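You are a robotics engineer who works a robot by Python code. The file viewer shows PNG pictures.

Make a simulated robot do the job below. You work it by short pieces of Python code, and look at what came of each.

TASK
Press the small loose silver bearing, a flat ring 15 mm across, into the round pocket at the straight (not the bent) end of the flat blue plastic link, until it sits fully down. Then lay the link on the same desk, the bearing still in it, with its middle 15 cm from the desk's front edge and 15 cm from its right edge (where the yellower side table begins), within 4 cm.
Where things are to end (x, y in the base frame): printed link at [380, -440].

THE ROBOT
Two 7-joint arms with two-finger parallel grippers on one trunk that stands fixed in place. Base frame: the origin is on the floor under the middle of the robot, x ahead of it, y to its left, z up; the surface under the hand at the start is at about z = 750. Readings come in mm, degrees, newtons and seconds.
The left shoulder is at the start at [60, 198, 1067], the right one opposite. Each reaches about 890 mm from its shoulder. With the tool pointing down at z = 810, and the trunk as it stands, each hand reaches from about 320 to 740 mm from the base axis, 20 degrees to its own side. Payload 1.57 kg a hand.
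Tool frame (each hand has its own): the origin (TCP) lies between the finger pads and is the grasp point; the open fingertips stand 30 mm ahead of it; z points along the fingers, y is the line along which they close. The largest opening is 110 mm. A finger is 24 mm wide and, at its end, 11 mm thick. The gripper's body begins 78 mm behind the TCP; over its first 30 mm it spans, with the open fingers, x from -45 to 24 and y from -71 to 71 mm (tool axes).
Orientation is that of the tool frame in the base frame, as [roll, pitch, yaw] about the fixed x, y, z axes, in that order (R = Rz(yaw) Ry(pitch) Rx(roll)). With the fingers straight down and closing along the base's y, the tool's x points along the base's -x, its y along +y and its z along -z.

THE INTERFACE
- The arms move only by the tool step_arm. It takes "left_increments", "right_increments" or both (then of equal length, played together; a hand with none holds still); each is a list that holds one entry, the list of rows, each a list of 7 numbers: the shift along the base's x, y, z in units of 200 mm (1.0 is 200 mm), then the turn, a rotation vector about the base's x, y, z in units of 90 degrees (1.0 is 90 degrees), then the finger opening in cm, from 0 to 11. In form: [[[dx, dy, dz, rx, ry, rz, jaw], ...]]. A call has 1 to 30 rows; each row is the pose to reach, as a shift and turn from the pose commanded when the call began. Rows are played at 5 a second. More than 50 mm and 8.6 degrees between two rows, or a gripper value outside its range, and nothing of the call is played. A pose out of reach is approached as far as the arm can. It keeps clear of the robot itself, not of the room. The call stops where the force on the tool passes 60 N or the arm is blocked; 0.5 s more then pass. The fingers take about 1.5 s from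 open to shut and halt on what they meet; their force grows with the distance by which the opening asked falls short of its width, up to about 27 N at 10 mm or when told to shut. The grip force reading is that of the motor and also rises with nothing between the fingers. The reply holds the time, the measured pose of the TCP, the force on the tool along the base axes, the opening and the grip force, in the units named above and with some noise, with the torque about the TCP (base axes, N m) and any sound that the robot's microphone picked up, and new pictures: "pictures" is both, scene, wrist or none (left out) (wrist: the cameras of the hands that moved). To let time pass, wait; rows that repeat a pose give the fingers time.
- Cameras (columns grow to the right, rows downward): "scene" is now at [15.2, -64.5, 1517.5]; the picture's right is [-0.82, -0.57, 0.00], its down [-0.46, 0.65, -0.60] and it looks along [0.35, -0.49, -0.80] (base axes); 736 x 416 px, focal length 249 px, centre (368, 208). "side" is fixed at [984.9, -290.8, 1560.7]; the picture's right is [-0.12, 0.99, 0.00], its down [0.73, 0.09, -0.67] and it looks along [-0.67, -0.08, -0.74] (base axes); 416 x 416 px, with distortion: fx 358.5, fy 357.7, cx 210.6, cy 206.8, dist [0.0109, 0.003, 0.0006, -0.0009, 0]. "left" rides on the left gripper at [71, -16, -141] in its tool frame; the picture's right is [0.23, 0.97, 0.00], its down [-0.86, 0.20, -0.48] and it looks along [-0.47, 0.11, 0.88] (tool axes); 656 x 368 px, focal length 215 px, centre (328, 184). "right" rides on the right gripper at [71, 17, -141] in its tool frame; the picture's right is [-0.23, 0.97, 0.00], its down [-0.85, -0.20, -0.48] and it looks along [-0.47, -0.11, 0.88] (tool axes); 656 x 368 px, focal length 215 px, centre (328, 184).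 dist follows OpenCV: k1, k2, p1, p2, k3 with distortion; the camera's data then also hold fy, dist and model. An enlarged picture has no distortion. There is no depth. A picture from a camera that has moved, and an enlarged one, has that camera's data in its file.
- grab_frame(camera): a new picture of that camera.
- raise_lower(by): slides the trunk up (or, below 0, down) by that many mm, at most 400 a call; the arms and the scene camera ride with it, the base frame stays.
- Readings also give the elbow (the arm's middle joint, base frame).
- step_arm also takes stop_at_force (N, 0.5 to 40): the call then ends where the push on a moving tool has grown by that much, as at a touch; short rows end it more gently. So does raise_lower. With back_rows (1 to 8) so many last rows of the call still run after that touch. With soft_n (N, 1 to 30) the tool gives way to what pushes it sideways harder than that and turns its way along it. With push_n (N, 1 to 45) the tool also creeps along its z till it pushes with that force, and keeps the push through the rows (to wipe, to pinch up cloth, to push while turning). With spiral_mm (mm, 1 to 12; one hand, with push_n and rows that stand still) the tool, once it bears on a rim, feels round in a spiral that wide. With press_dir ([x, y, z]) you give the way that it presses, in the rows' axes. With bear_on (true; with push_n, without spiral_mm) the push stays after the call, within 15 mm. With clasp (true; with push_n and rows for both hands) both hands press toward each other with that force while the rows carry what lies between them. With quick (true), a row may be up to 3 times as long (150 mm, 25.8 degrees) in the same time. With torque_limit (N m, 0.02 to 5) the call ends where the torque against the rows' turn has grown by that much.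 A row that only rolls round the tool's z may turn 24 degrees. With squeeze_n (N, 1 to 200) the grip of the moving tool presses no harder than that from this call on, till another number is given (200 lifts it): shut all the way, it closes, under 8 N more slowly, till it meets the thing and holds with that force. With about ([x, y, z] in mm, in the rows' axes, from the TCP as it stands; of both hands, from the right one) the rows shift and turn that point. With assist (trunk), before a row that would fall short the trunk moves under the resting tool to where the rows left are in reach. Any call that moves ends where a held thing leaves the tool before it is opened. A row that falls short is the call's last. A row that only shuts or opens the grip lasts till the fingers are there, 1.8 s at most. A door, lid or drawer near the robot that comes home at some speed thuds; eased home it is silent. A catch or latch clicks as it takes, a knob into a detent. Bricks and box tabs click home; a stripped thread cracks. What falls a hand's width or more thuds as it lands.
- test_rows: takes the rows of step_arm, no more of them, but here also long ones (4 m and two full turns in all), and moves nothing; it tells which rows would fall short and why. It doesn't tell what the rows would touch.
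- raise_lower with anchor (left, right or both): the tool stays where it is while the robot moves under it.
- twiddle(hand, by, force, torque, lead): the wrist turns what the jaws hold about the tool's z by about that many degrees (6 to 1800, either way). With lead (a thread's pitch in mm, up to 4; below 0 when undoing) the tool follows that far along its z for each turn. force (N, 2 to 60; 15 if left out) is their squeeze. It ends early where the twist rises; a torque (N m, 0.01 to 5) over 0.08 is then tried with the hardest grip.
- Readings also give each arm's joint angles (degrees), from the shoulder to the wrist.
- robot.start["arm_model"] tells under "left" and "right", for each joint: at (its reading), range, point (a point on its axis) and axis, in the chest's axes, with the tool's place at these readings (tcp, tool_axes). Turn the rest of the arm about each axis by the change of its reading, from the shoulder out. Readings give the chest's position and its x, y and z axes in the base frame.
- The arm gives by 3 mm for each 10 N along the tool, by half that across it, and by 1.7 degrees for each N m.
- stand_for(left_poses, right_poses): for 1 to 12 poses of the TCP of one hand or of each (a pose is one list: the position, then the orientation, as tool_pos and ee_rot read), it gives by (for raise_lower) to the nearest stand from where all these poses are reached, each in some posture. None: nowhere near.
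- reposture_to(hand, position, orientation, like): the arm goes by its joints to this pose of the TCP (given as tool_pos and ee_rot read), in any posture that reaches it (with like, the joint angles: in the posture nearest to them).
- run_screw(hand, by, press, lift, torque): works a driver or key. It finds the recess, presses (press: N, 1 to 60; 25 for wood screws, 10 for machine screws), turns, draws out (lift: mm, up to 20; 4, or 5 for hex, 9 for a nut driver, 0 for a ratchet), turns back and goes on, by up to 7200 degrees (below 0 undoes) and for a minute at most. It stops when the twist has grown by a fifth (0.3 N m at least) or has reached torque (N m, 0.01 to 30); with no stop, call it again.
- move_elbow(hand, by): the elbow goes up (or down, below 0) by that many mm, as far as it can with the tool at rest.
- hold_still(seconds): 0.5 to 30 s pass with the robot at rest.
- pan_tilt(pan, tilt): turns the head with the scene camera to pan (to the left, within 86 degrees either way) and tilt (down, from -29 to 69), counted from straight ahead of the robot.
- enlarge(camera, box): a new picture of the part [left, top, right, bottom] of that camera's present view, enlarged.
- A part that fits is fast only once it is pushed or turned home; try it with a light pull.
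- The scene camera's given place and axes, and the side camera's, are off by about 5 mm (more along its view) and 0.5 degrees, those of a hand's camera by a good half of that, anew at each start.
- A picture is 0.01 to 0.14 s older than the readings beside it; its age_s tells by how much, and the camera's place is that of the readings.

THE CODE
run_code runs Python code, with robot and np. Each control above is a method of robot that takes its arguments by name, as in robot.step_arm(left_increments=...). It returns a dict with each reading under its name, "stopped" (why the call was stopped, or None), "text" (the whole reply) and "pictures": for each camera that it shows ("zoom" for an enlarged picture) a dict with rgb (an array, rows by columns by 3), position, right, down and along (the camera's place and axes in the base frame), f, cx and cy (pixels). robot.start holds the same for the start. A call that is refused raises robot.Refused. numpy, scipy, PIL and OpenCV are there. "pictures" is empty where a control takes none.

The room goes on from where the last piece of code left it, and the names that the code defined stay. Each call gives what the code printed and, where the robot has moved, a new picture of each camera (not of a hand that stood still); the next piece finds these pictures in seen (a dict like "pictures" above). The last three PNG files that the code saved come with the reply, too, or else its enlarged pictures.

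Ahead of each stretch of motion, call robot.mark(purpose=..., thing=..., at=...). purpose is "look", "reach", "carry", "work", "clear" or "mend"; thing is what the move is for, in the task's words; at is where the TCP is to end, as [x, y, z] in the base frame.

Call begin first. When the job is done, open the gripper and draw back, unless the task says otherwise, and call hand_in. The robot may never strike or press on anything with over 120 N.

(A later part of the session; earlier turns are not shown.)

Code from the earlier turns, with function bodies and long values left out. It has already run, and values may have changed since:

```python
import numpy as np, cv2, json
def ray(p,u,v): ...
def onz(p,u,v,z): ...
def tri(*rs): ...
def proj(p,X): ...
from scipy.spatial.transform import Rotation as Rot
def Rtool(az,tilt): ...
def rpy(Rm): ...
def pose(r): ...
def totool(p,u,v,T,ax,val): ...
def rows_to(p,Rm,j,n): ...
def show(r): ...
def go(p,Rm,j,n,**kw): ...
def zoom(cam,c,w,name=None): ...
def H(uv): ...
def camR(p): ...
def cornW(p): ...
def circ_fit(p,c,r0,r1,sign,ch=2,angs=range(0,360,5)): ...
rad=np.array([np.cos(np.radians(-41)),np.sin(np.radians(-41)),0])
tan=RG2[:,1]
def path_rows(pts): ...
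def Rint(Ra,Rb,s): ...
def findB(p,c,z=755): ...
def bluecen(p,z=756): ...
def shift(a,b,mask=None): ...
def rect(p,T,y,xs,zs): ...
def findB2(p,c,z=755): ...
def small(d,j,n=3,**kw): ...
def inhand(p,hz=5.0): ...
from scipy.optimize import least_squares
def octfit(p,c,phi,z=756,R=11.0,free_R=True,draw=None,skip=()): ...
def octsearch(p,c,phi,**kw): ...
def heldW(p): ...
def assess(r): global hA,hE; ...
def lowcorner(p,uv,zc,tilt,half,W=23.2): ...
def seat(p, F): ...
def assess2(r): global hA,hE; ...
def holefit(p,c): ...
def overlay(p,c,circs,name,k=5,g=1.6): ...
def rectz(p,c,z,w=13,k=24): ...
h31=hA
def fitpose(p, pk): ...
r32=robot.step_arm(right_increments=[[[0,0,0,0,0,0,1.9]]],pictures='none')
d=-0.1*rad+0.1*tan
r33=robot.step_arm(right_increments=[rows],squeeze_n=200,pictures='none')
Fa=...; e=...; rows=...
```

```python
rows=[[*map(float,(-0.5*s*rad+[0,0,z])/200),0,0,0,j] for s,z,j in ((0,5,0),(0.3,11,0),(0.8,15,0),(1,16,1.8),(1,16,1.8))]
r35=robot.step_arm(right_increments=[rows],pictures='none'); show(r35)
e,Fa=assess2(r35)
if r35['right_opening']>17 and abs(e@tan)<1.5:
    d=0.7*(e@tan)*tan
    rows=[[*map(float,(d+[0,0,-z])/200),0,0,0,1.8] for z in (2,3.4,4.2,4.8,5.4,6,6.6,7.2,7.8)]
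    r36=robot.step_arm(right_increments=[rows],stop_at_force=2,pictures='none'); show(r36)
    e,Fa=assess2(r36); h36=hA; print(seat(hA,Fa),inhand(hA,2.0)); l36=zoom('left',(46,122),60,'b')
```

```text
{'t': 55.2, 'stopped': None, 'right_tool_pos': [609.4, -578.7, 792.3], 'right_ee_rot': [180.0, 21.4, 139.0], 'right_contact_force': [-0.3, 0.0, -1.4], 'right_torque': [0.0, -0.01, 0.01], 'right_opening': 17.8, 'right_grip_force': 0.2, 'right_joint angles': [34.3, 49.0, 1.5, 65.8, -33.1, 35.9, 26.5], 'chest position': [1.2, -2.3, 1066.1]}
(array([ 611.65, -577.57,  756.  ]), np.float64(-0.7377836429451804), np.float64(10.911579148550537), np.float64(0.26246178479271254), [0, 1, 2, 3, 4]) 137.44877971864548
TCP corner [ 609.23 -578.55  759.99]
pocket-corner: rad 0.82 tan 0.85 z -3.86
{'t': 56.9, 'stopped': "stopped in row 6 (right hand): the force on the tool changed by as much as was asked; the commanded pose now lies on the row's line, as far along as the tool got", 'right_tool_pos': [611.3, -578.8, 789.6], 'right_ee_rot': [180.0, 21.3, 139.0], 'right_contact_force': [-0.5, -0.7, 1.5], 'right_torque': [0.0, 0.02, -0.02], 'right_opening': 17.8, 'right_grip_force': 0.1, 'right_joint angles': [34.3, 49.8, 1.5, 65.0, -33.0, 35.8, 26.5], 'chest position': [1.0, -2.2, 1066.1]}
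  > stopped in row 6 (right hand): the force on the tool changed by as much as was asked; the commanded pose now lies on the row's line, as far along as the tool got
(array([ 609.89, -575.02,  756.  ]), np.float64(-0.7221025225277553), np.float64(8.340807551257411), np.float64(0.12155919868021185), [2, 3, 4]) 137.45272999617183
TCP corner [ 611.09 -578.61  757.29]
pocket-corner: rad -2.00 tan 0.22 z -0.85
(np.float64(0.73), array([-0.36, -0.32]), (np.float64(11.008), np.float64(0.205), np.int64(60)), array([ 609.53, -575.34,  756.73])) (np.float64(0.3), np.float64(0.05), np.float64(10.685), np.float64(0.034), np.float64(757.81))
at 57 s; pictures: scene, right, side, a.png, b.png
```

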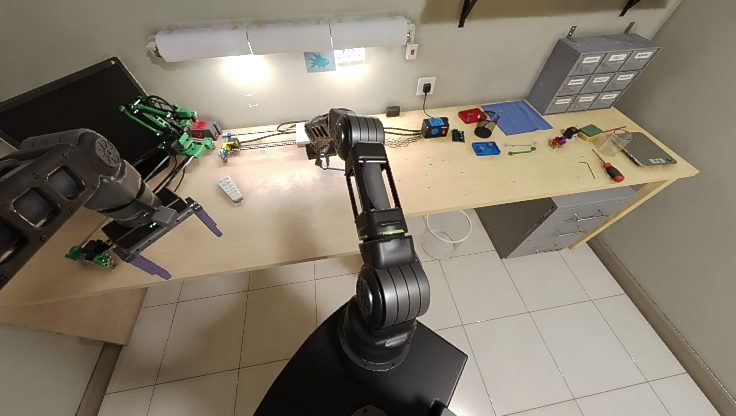

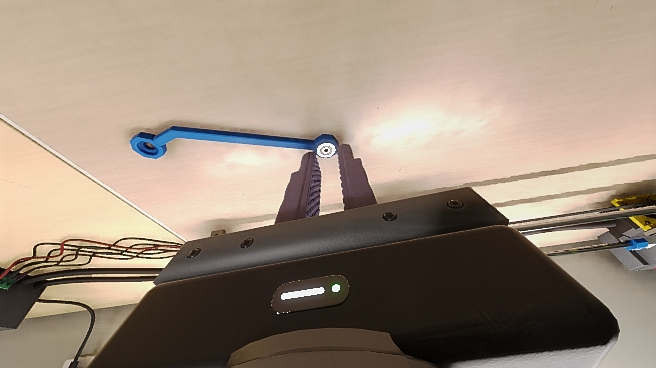

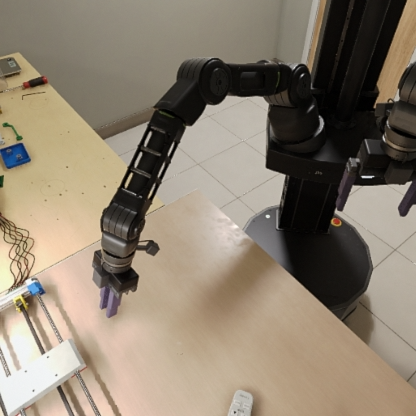

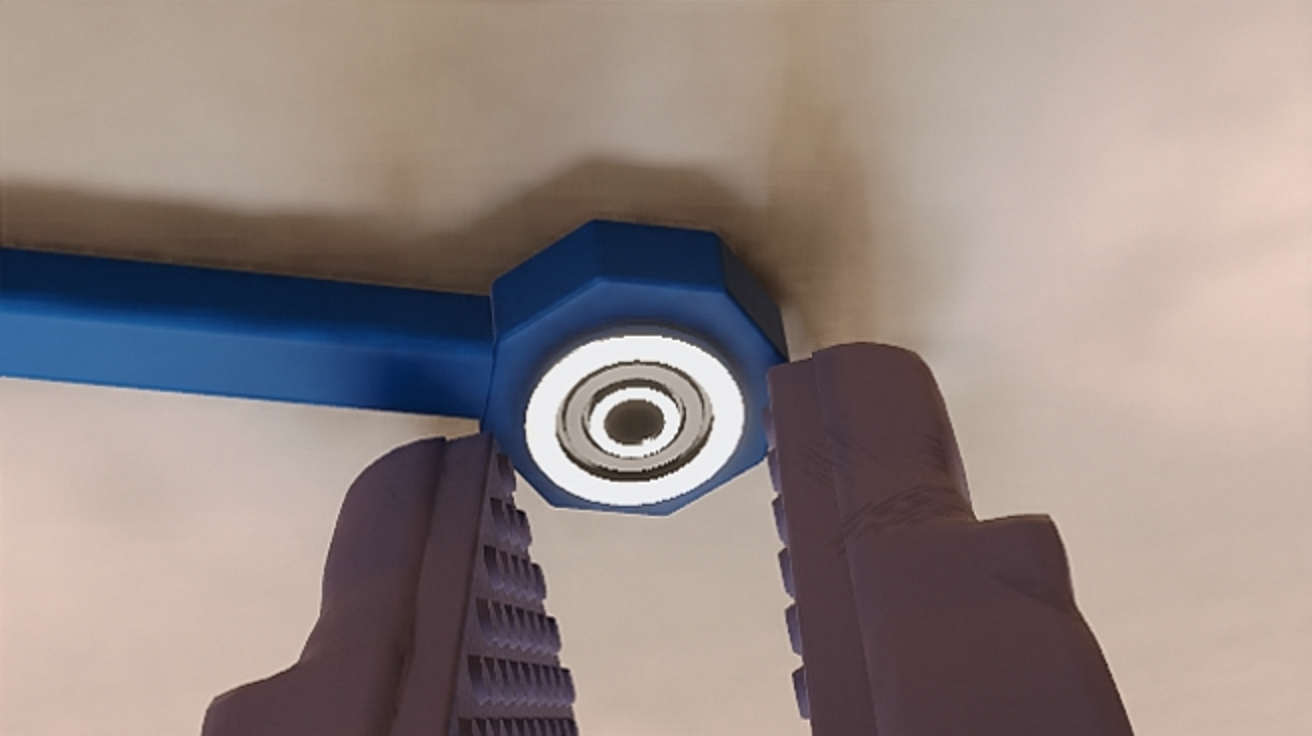

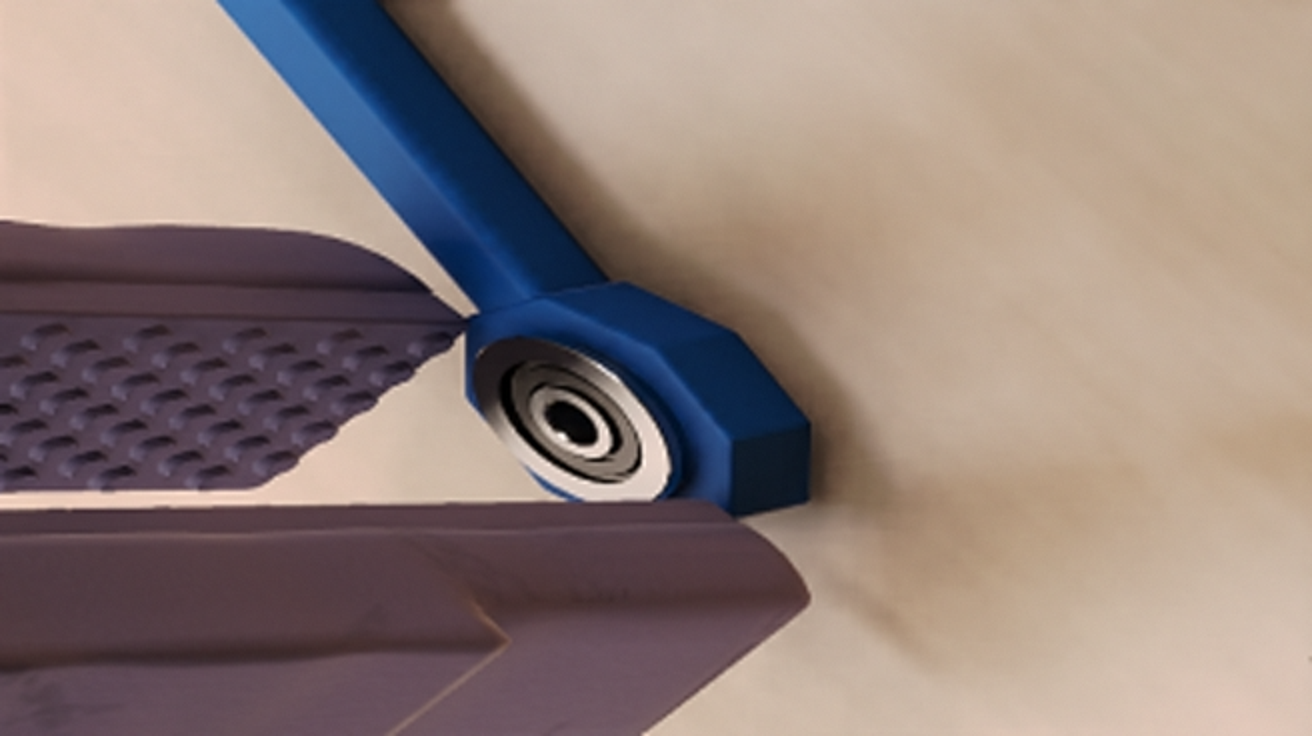

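```python
r37=robot.step_arm(right_increments=[[[0,0,0,0,0,0,0]]],squeeze_n=4,pictures='none'); show(r37)
if r37['right_opening']>13:
    r38=robot.step_arm(right_increments=[[[0,0,0.9/200,0,0,0,0],[0,0,1.8/200,0,0,0,0],[0,0,1.8/200,0,0,0,0]]],pictures='none'); show(r38)
h38=zoom('right',(328,146),108,'a'); l38=zoom('left',(46,122),60,'b')
```

```text
{'t': 58.4, 'stopped': None, 'right_tool_pos': [611.1, -578.4, 789.6], 'right_ee_rot': [180.0, 21.4, 139.0], 'right_contact_force': [0.2, -0.1, 1.2], 'right_torque': [0.0, 0.0, -0.01], 'right_opening': 14.6, 'right_grip_force': 2.4, 'right_joint angles': [34.2, 49.7, 1.3, 65.3, -33.1, 35.6, 26.6], 'chest position': [1.1, -2.2, 1066.1]}
{'t': 59.1, 'stopped': None, 'right_tool_pos': [610.4, -579.0, 790.8], 'right_ee_rot': [180.0, 21.4, 139.0], 'right_contact_force': [0.5, 1.1, 0.0], 'right_torque': [-0.04, 0.02, -0.02], 'right_opening': 14.6, 'right_grip_force': 3.1, 'right_joint angles': [34.1, 49.5, 1.4, 65.4, -33.1, 35.8, 26.6], 'chest position': [1.1, -2.3, 1066.1]}
at 59 s; pictures: scene, right, side, a.png, b.png
```

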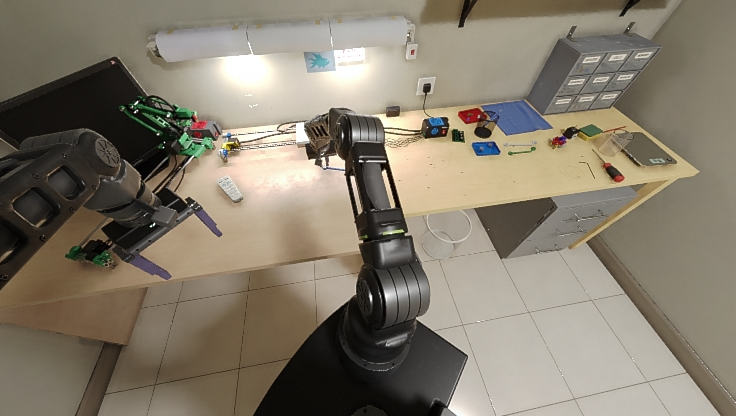

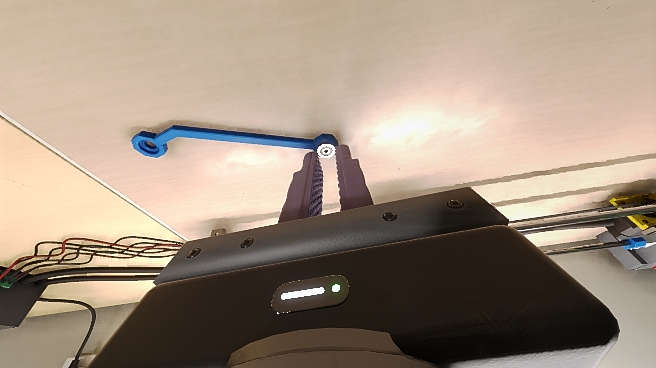

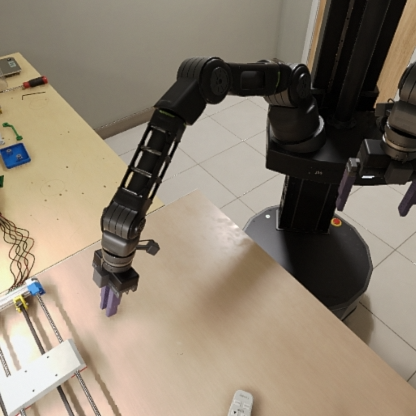

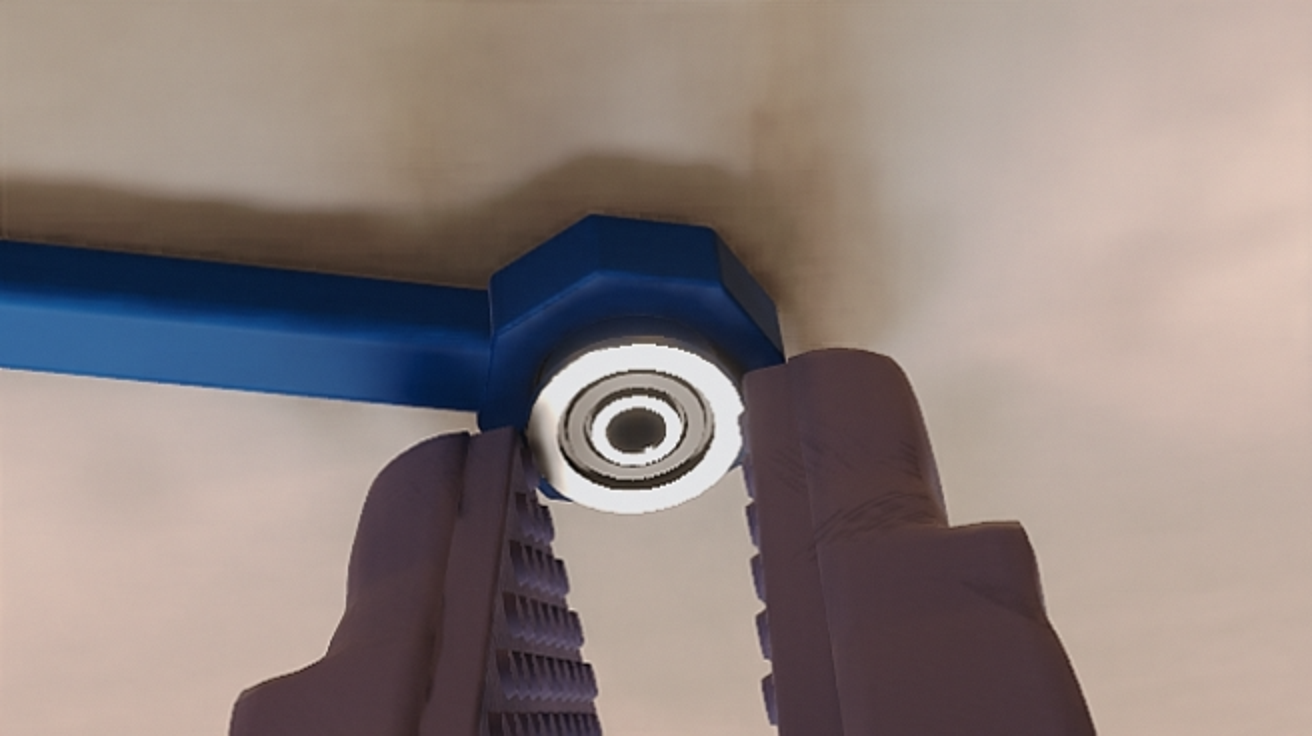

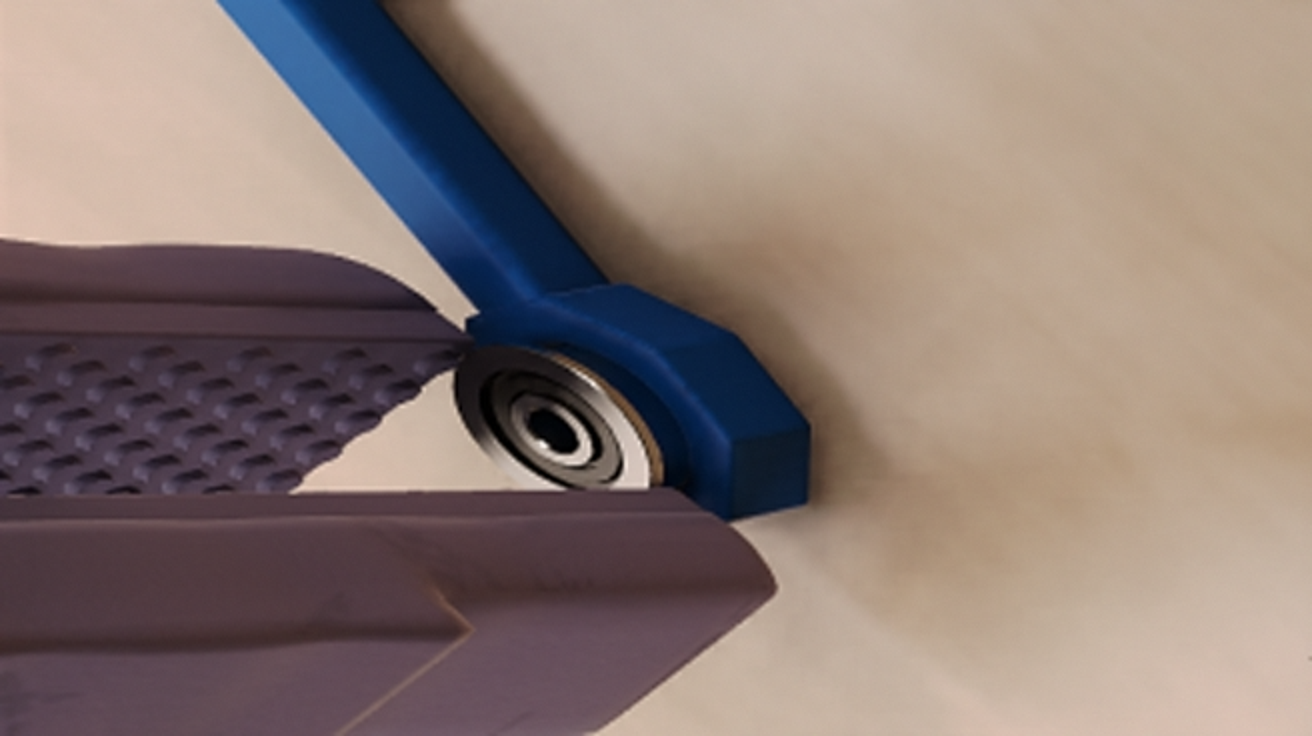

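```python
rows=[[0,0,z/200,0,0,0,0] for z in (1.5,4,7,8.5,8.5,6.5,4.2,2.8,2.3)]
r39=robot.step_arm(right_increments=[rows],pictures='none'); show(r39)
F21=(np.array([611,-578,756.]),)
e,Fa=assess2(r39); print(seat(hA,Fa),inhand(hA,2.8)); l39=zoom('left',(46,122),60,'b')
```

```text
{'t': 61.1, 'stopped': None, 'right_tool_pos': [610.0, -578.7, 793.3], 'right_ee_rot': [180.0, 21.4, 139.0], 'right_contact_force': [0.6, 1.1, 0.4], 'right_torque': [0.01, -0.02, 0.0], 'right_opening': 14.6, 'right_grip_force': 3.0, 'right_joint angles': [34.1, 49.1, 1.3, 65.6, -32.9, 35.9, 26.4], 'chest position': [1.1, -2.3, 1066.1]}
(array([ 611.71, -578.6 ,  756.  ]), np.float64(-0.7340024485841129), np.float64(10.988129046968023), np.float64(0.014804392072536122), [1, 2, 3, 4]) 137.72202264922674
TCP corner [ 609.83 -578.55  760.99]
pocket-corner: rad 1.05 tan 0.62 z -4.25
(np.float64(0.71), array([-0.63, -0.55]), (np.float64(11.124), np.float64(0.257), np.int64(66)), array([ 611.08, -579.15,  756.71])) (np.float64(0.4), np.float64(0.1), np.float64(10.638), np.float64(0.029), np.float64(761.52))
at 61 s; pictures: scene, side, a.png, b.png
```

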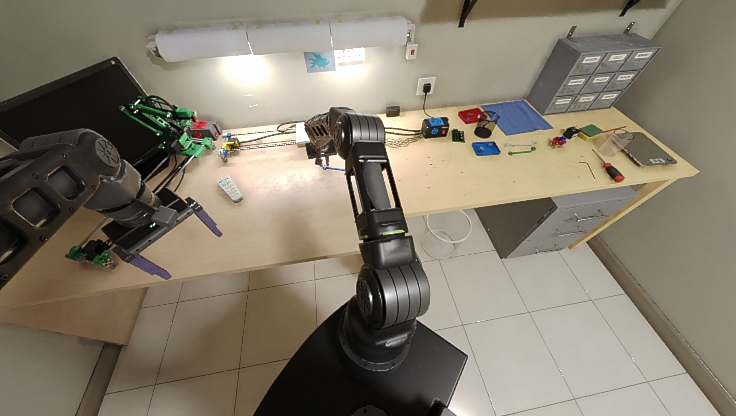

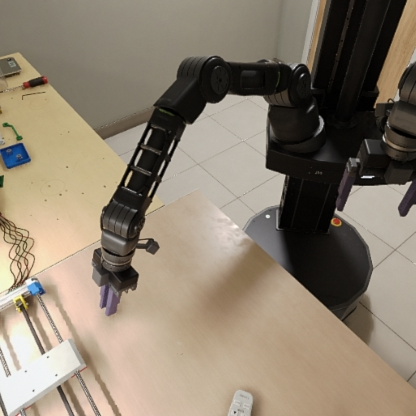

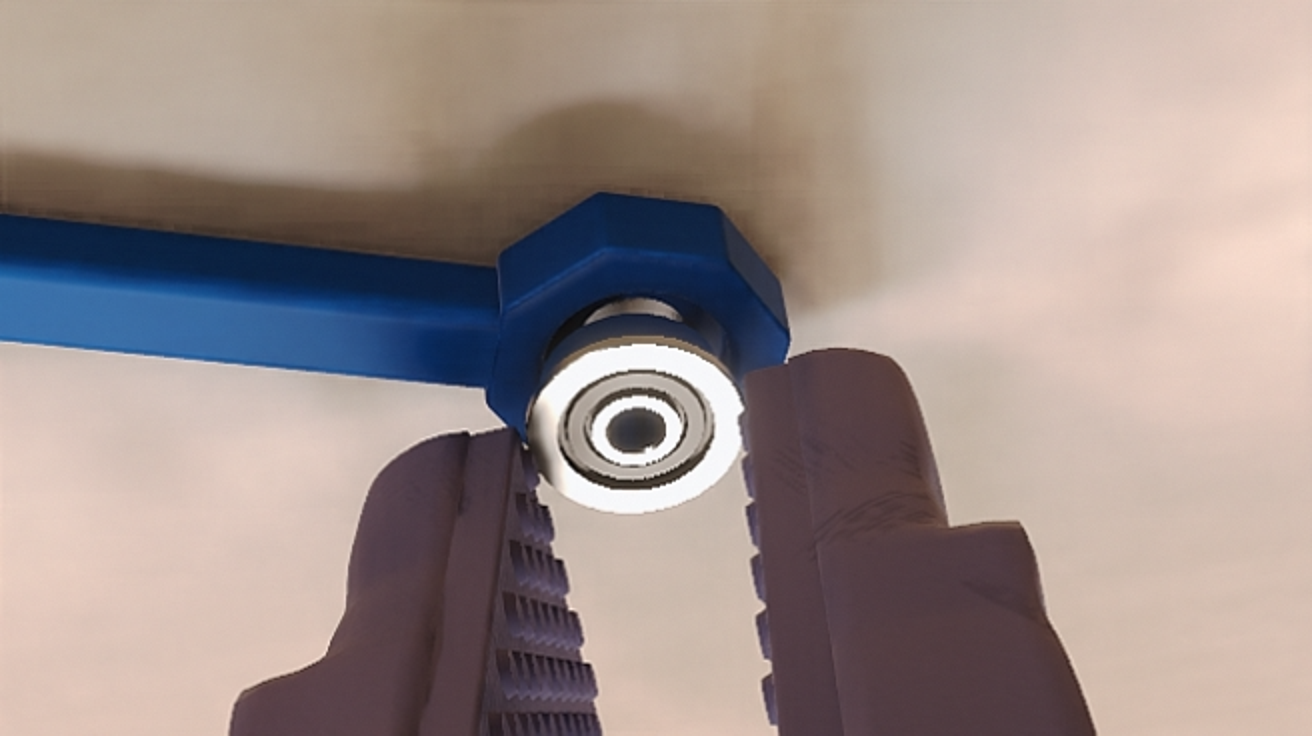

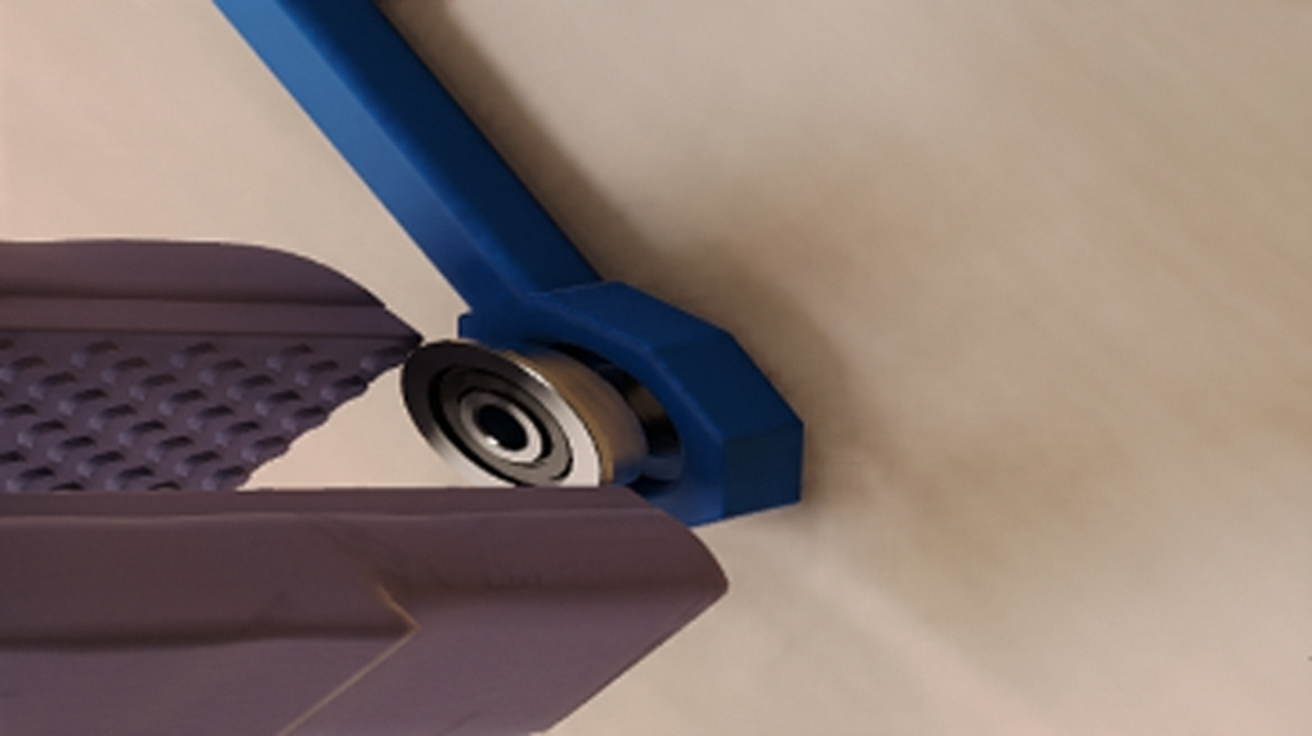

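```python
def relpose(hR,FR,uvR,lL,uvL):
    FL=octsearch(lL,onz(lL,*H((600,420)),756),FR[1],skip=(0,5,6,7),free_R=False,R=11.0)
    oR,dR=ray(hR,*H(uvR)); oL,dL=ray(lL,*H(uvL))
    x,er=tri((oR-FR[0],dR),(oL-FL[0],dL)); print(FL[3:],'bearing-pocket rad %.2f tan %.2f z %.2f'%(x@rad,x@tan,x[2]),np.round(er,2)); return x
def relv(hR,vR,uvR,lL,vL,uvL):
    # anchor: desk-level vertices of the octagon
    def anchor(p,vs,ks):
        return np.mean([onz(p,*H(v),750)-11*np.array([np.cos(-0.733+k*np.pi/4),np.sin(-0.733+k*np.pi/4),0]) for v,k in zip(vs,ks)],0)+[0,0,6]
    aR=anchor(hR,vR,(4,3)); aL=anchor(lL,vL,(5,3,2))
    oR,dR=ray(hR,*H(uvR)); oL,dL=ray(lL,*H(uvL))
    x,er=tri((oR-aR,dR),(oL-aL,dL)); print('bearing-pocket rad %.2f tan %.2f z %.2f'%(x@rad,x@tan,x[2]),np.round(er,2)); return x
x36=relv(h36,[(595,219),(717,232)],(636,421),l36,[(622,282),(810,422),(808,499)],(569,421))
x38=relv(h38,[(593,214),(713,228)],(636,430),l38,[(624,284),(810,426),(808,503)],(553,429))
x39=relv(hA,[(601,192),(721,206)],(636,430),l39,[(617,282),(803,424),(801,501)],(505,425))
```

```text
bearing-pocket rad -0.46 tan -0.03 z 2.88 [0.05 0.05]
bearing-pocket rad -0.36 tan 0.06 z 4.25 [0.01 0.01]
bearing-pocket rad -0.59 tan -0.70 z 6.78 [0. 0.]
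at 61 s; pictures: none, as the robot has not moved
```

```python
d=0.62*tan
rows=[[*map(float,(d+[0,0,-z])/200),0,0,0,0] for z in (0.1,0.3,0.6,1.1,1.7,2.2,2.5)]
r40=robot.step_arm(right_increments=[rows],stop_at_force=2.5,pictures='none'); show(r40)
h40=zoom('right',(328,146),108,'a'); l40=zoom('left',(46,122),60,'b')
```

```text
{'t': 63.0, 'stopped': None, 'right_tool_pos': [610.3, -577.4, 792.3], 'right_ee_rot': [180.0, 21.4, 139.0], 'right_contact_force': [-0.3, 0.4, 0.9], 'right_torque': [0.01, 0.0, 0.0], 'right_opening': 14.7, 'right_grip_force': 2.9, 'right_joint angles': [34.0, 49.1, 1.2, 65.9, -33.0, 35.5, 26.6], 'chest position': [1.1, -2.2, 1066.1]}
at 63 s; pictures: scene, side, a.png, b.png
```

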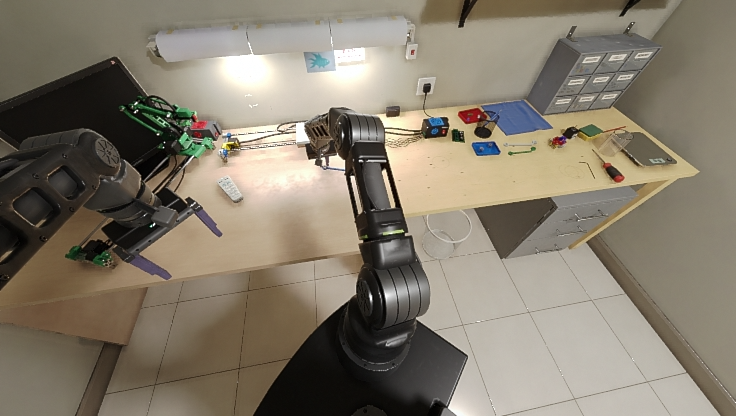

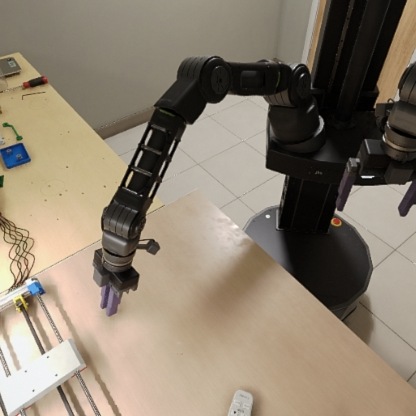

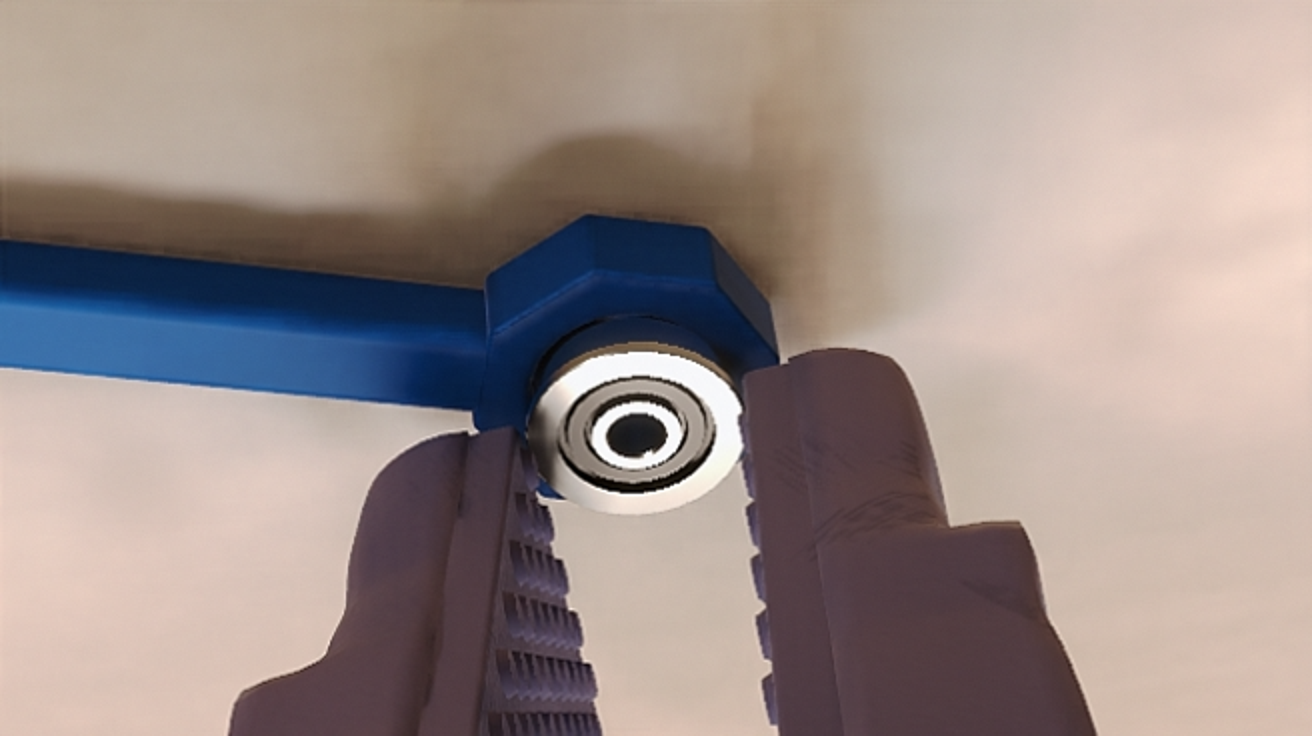

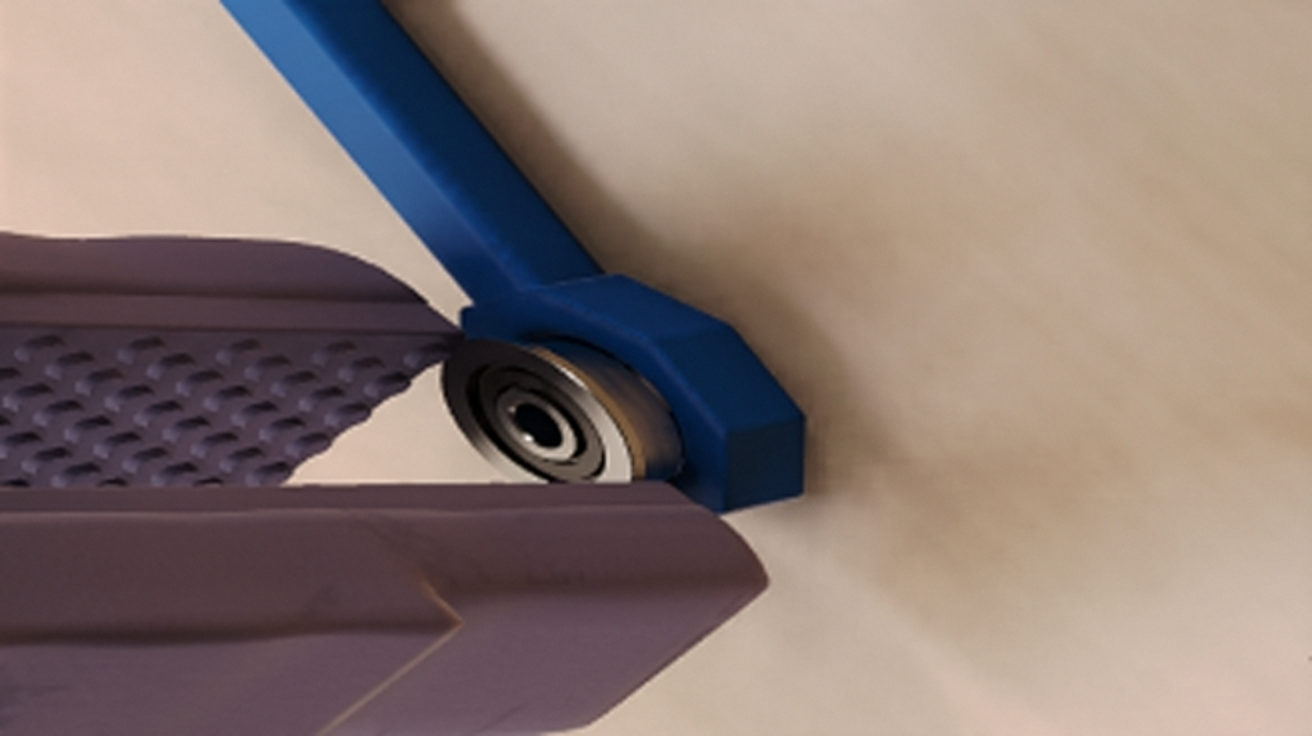

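```python
d=-0.4*tan+0.2*rad
r41=robot.step_arm(right_increments=[[[*map(float,d/200),0,0,0,0],[*map(float,d/200),0,0,0,1.9]]],pictures='none'); show(r41)
e,Fa=assess2(r41); print(seat(hA,Fa)); l41=zoom('left',(46,122),60,'b')
```

```text
{'t': 64.2, 'stopped': None, 'right_tool_pos': [610.2, -578.9, 791.3], 'right_ee_rot': [180.0, 21.3, 139.0], 'right_contact_force': [0.1, -0.8, -0.2], 'right_torque': [-0.01, -0.01, -0.03], 'right_opening': 19.0, 'right_grip_force': 0.0, 'right_joint angles': [34.0, 49.4, 1.2, 65.5, -32.9, 35.8, 26.5], 'chest position': [1.1, -2.3, 1066.1]}
(array([ 610.66, -577.33,  756.  ]), np.float64(-0.7311716182878818), np.float64(11.080585466503967), np.float64(0.630673242359135), [0, 1, 2, 3, 4]) 138.44429810025758
TCP corner [ 609.99 -578.71  758.99]
pocket-corner: rad 0.95 tan -0.43 z -1.69
(np.float64(3.18), array([0.33, 0.29]), (np.float64(10.888), np.float64(0.243), np.int64(68)), array([ 610.99, -577.03,  759.18]))
at 64 s; pictures: scene, right, side, a.png, b.png
```

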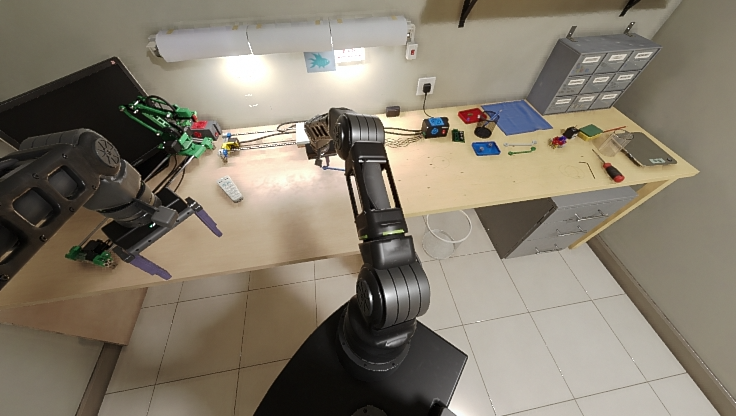

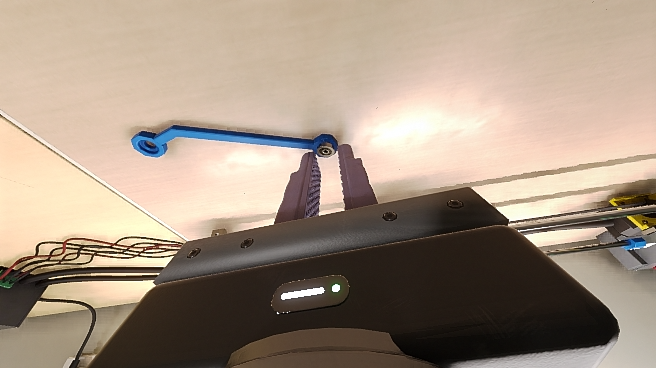

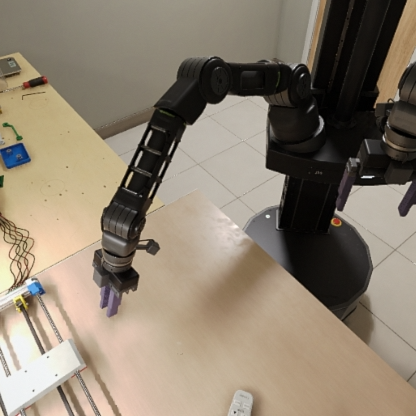

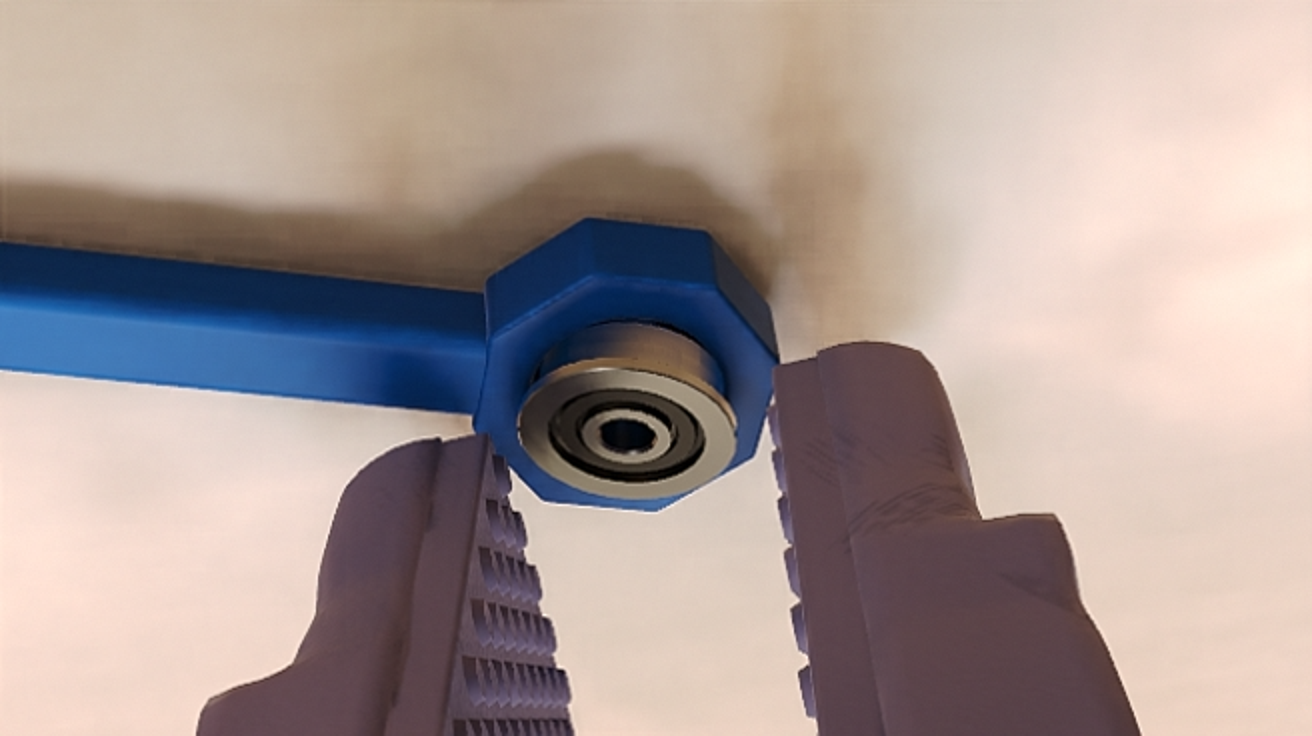

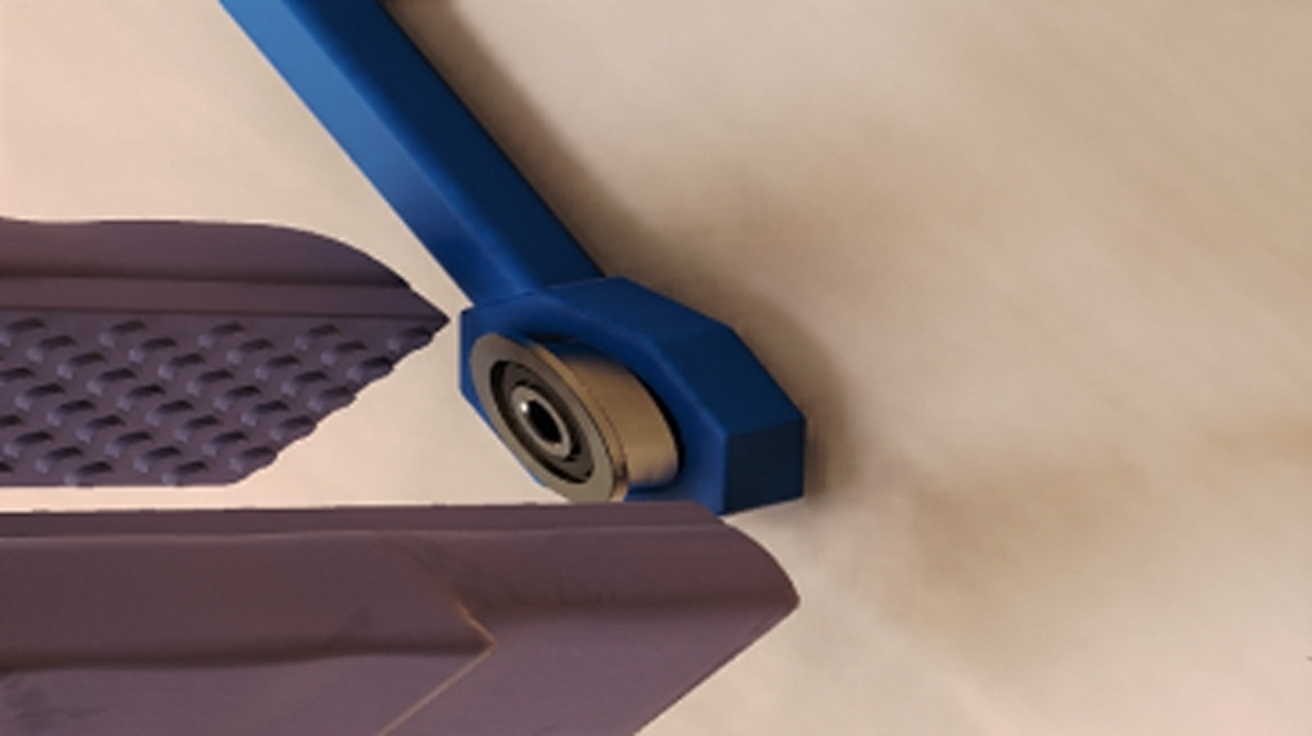

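```python
d=-0.8*rad-0.3*tan
rows=[[*map(float,(d*s+[0,0,z])/200),0,0,0,j] for s,z,j in ((0,2.5,1.9),(0.3,5.5,1.9),(0.8,6.5,1.4),(1,6.5,0),(1,6.5,0))]
r42=robot.step_arm(right_increments=[rows],squeeze_n=200,pictures='none'); show(r42)
e,Fa=assess2(r42); l42=zoom('left',(46,122),60,'c')
if r42['right_opening']<2:
    rows=[[0,0,-z/200,0,0,0,0] for z in (1.5,3,4,5,6,7,8,9,10)]
    r43=robot.step_arm(right_increments=[rows],stop_at_force=10,pictures='none'); show(r43)
    e,Fa=assess2(r43); l43=zoom('left',(46,122),60,'b')
```

```text
{'t': 65.8, 'stopped': None, 'right_tool_pos': [609.3, -576.7, 798.0], 'right_ee_rot': [-179.9, 21.1, 139.0], 'right_contact_force': [0.8, 0.5, -0.7], 'right_torque': [0.01, -0.04, 0.02], 'right_opening': 0.1, 'right_grip_force': 21.4, 'right_joint angles': [34.0, 48.6, 1.4, 65.8, -32.6, 36.5, 26.2], 'chest position': [1.1, -2.3, 1066.1]}
(array([ 611.46, -580.18,  756.  ]), np.float64(-0.7306669566800068), np.float64(11.075131531247743), np.float64(0.0161027728364153), [1, 2, 3, 4]) 138.49796302497793
TCP corner [ 608.97 -576.48  765.69]
pocket-corner: rad 1.77 tan -0.20 z -8.32
{'t': 67.9, 'stopped': None, 'right_tool_pos': [609.9, -578.5, 790.2], 'right_ee_rot': [180.0, 21.4, 139.0], 'right_contact_force': [-0.9, -0.1, 5.3], 'right_torque': [-0.05, 0.02, 0.01], 'right_opening': 0.1, 'right_grip_force': 21.3, 'right_joint angles': [34.1, 49.5, 1.1, 65.4, -32.7, 35.7, 26.3], 'chest position': [0.7, -2.0, 1066.2]}
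(array([ 612.05, -578.63,  756.  ]), np.float64(-0.7348608150046085), np.float64(11.036566491175519), np.float64(0.013394400572255376), [1, 2, 3, 4]) 138.24898449412433
TCP corner [ 609.73 -578.35  757.89]
pocket-corner: rad 1.10 tan 0.18 z -1.41
at 68 s; pictures: scene, right, side, c.png, a.png, b.png
```

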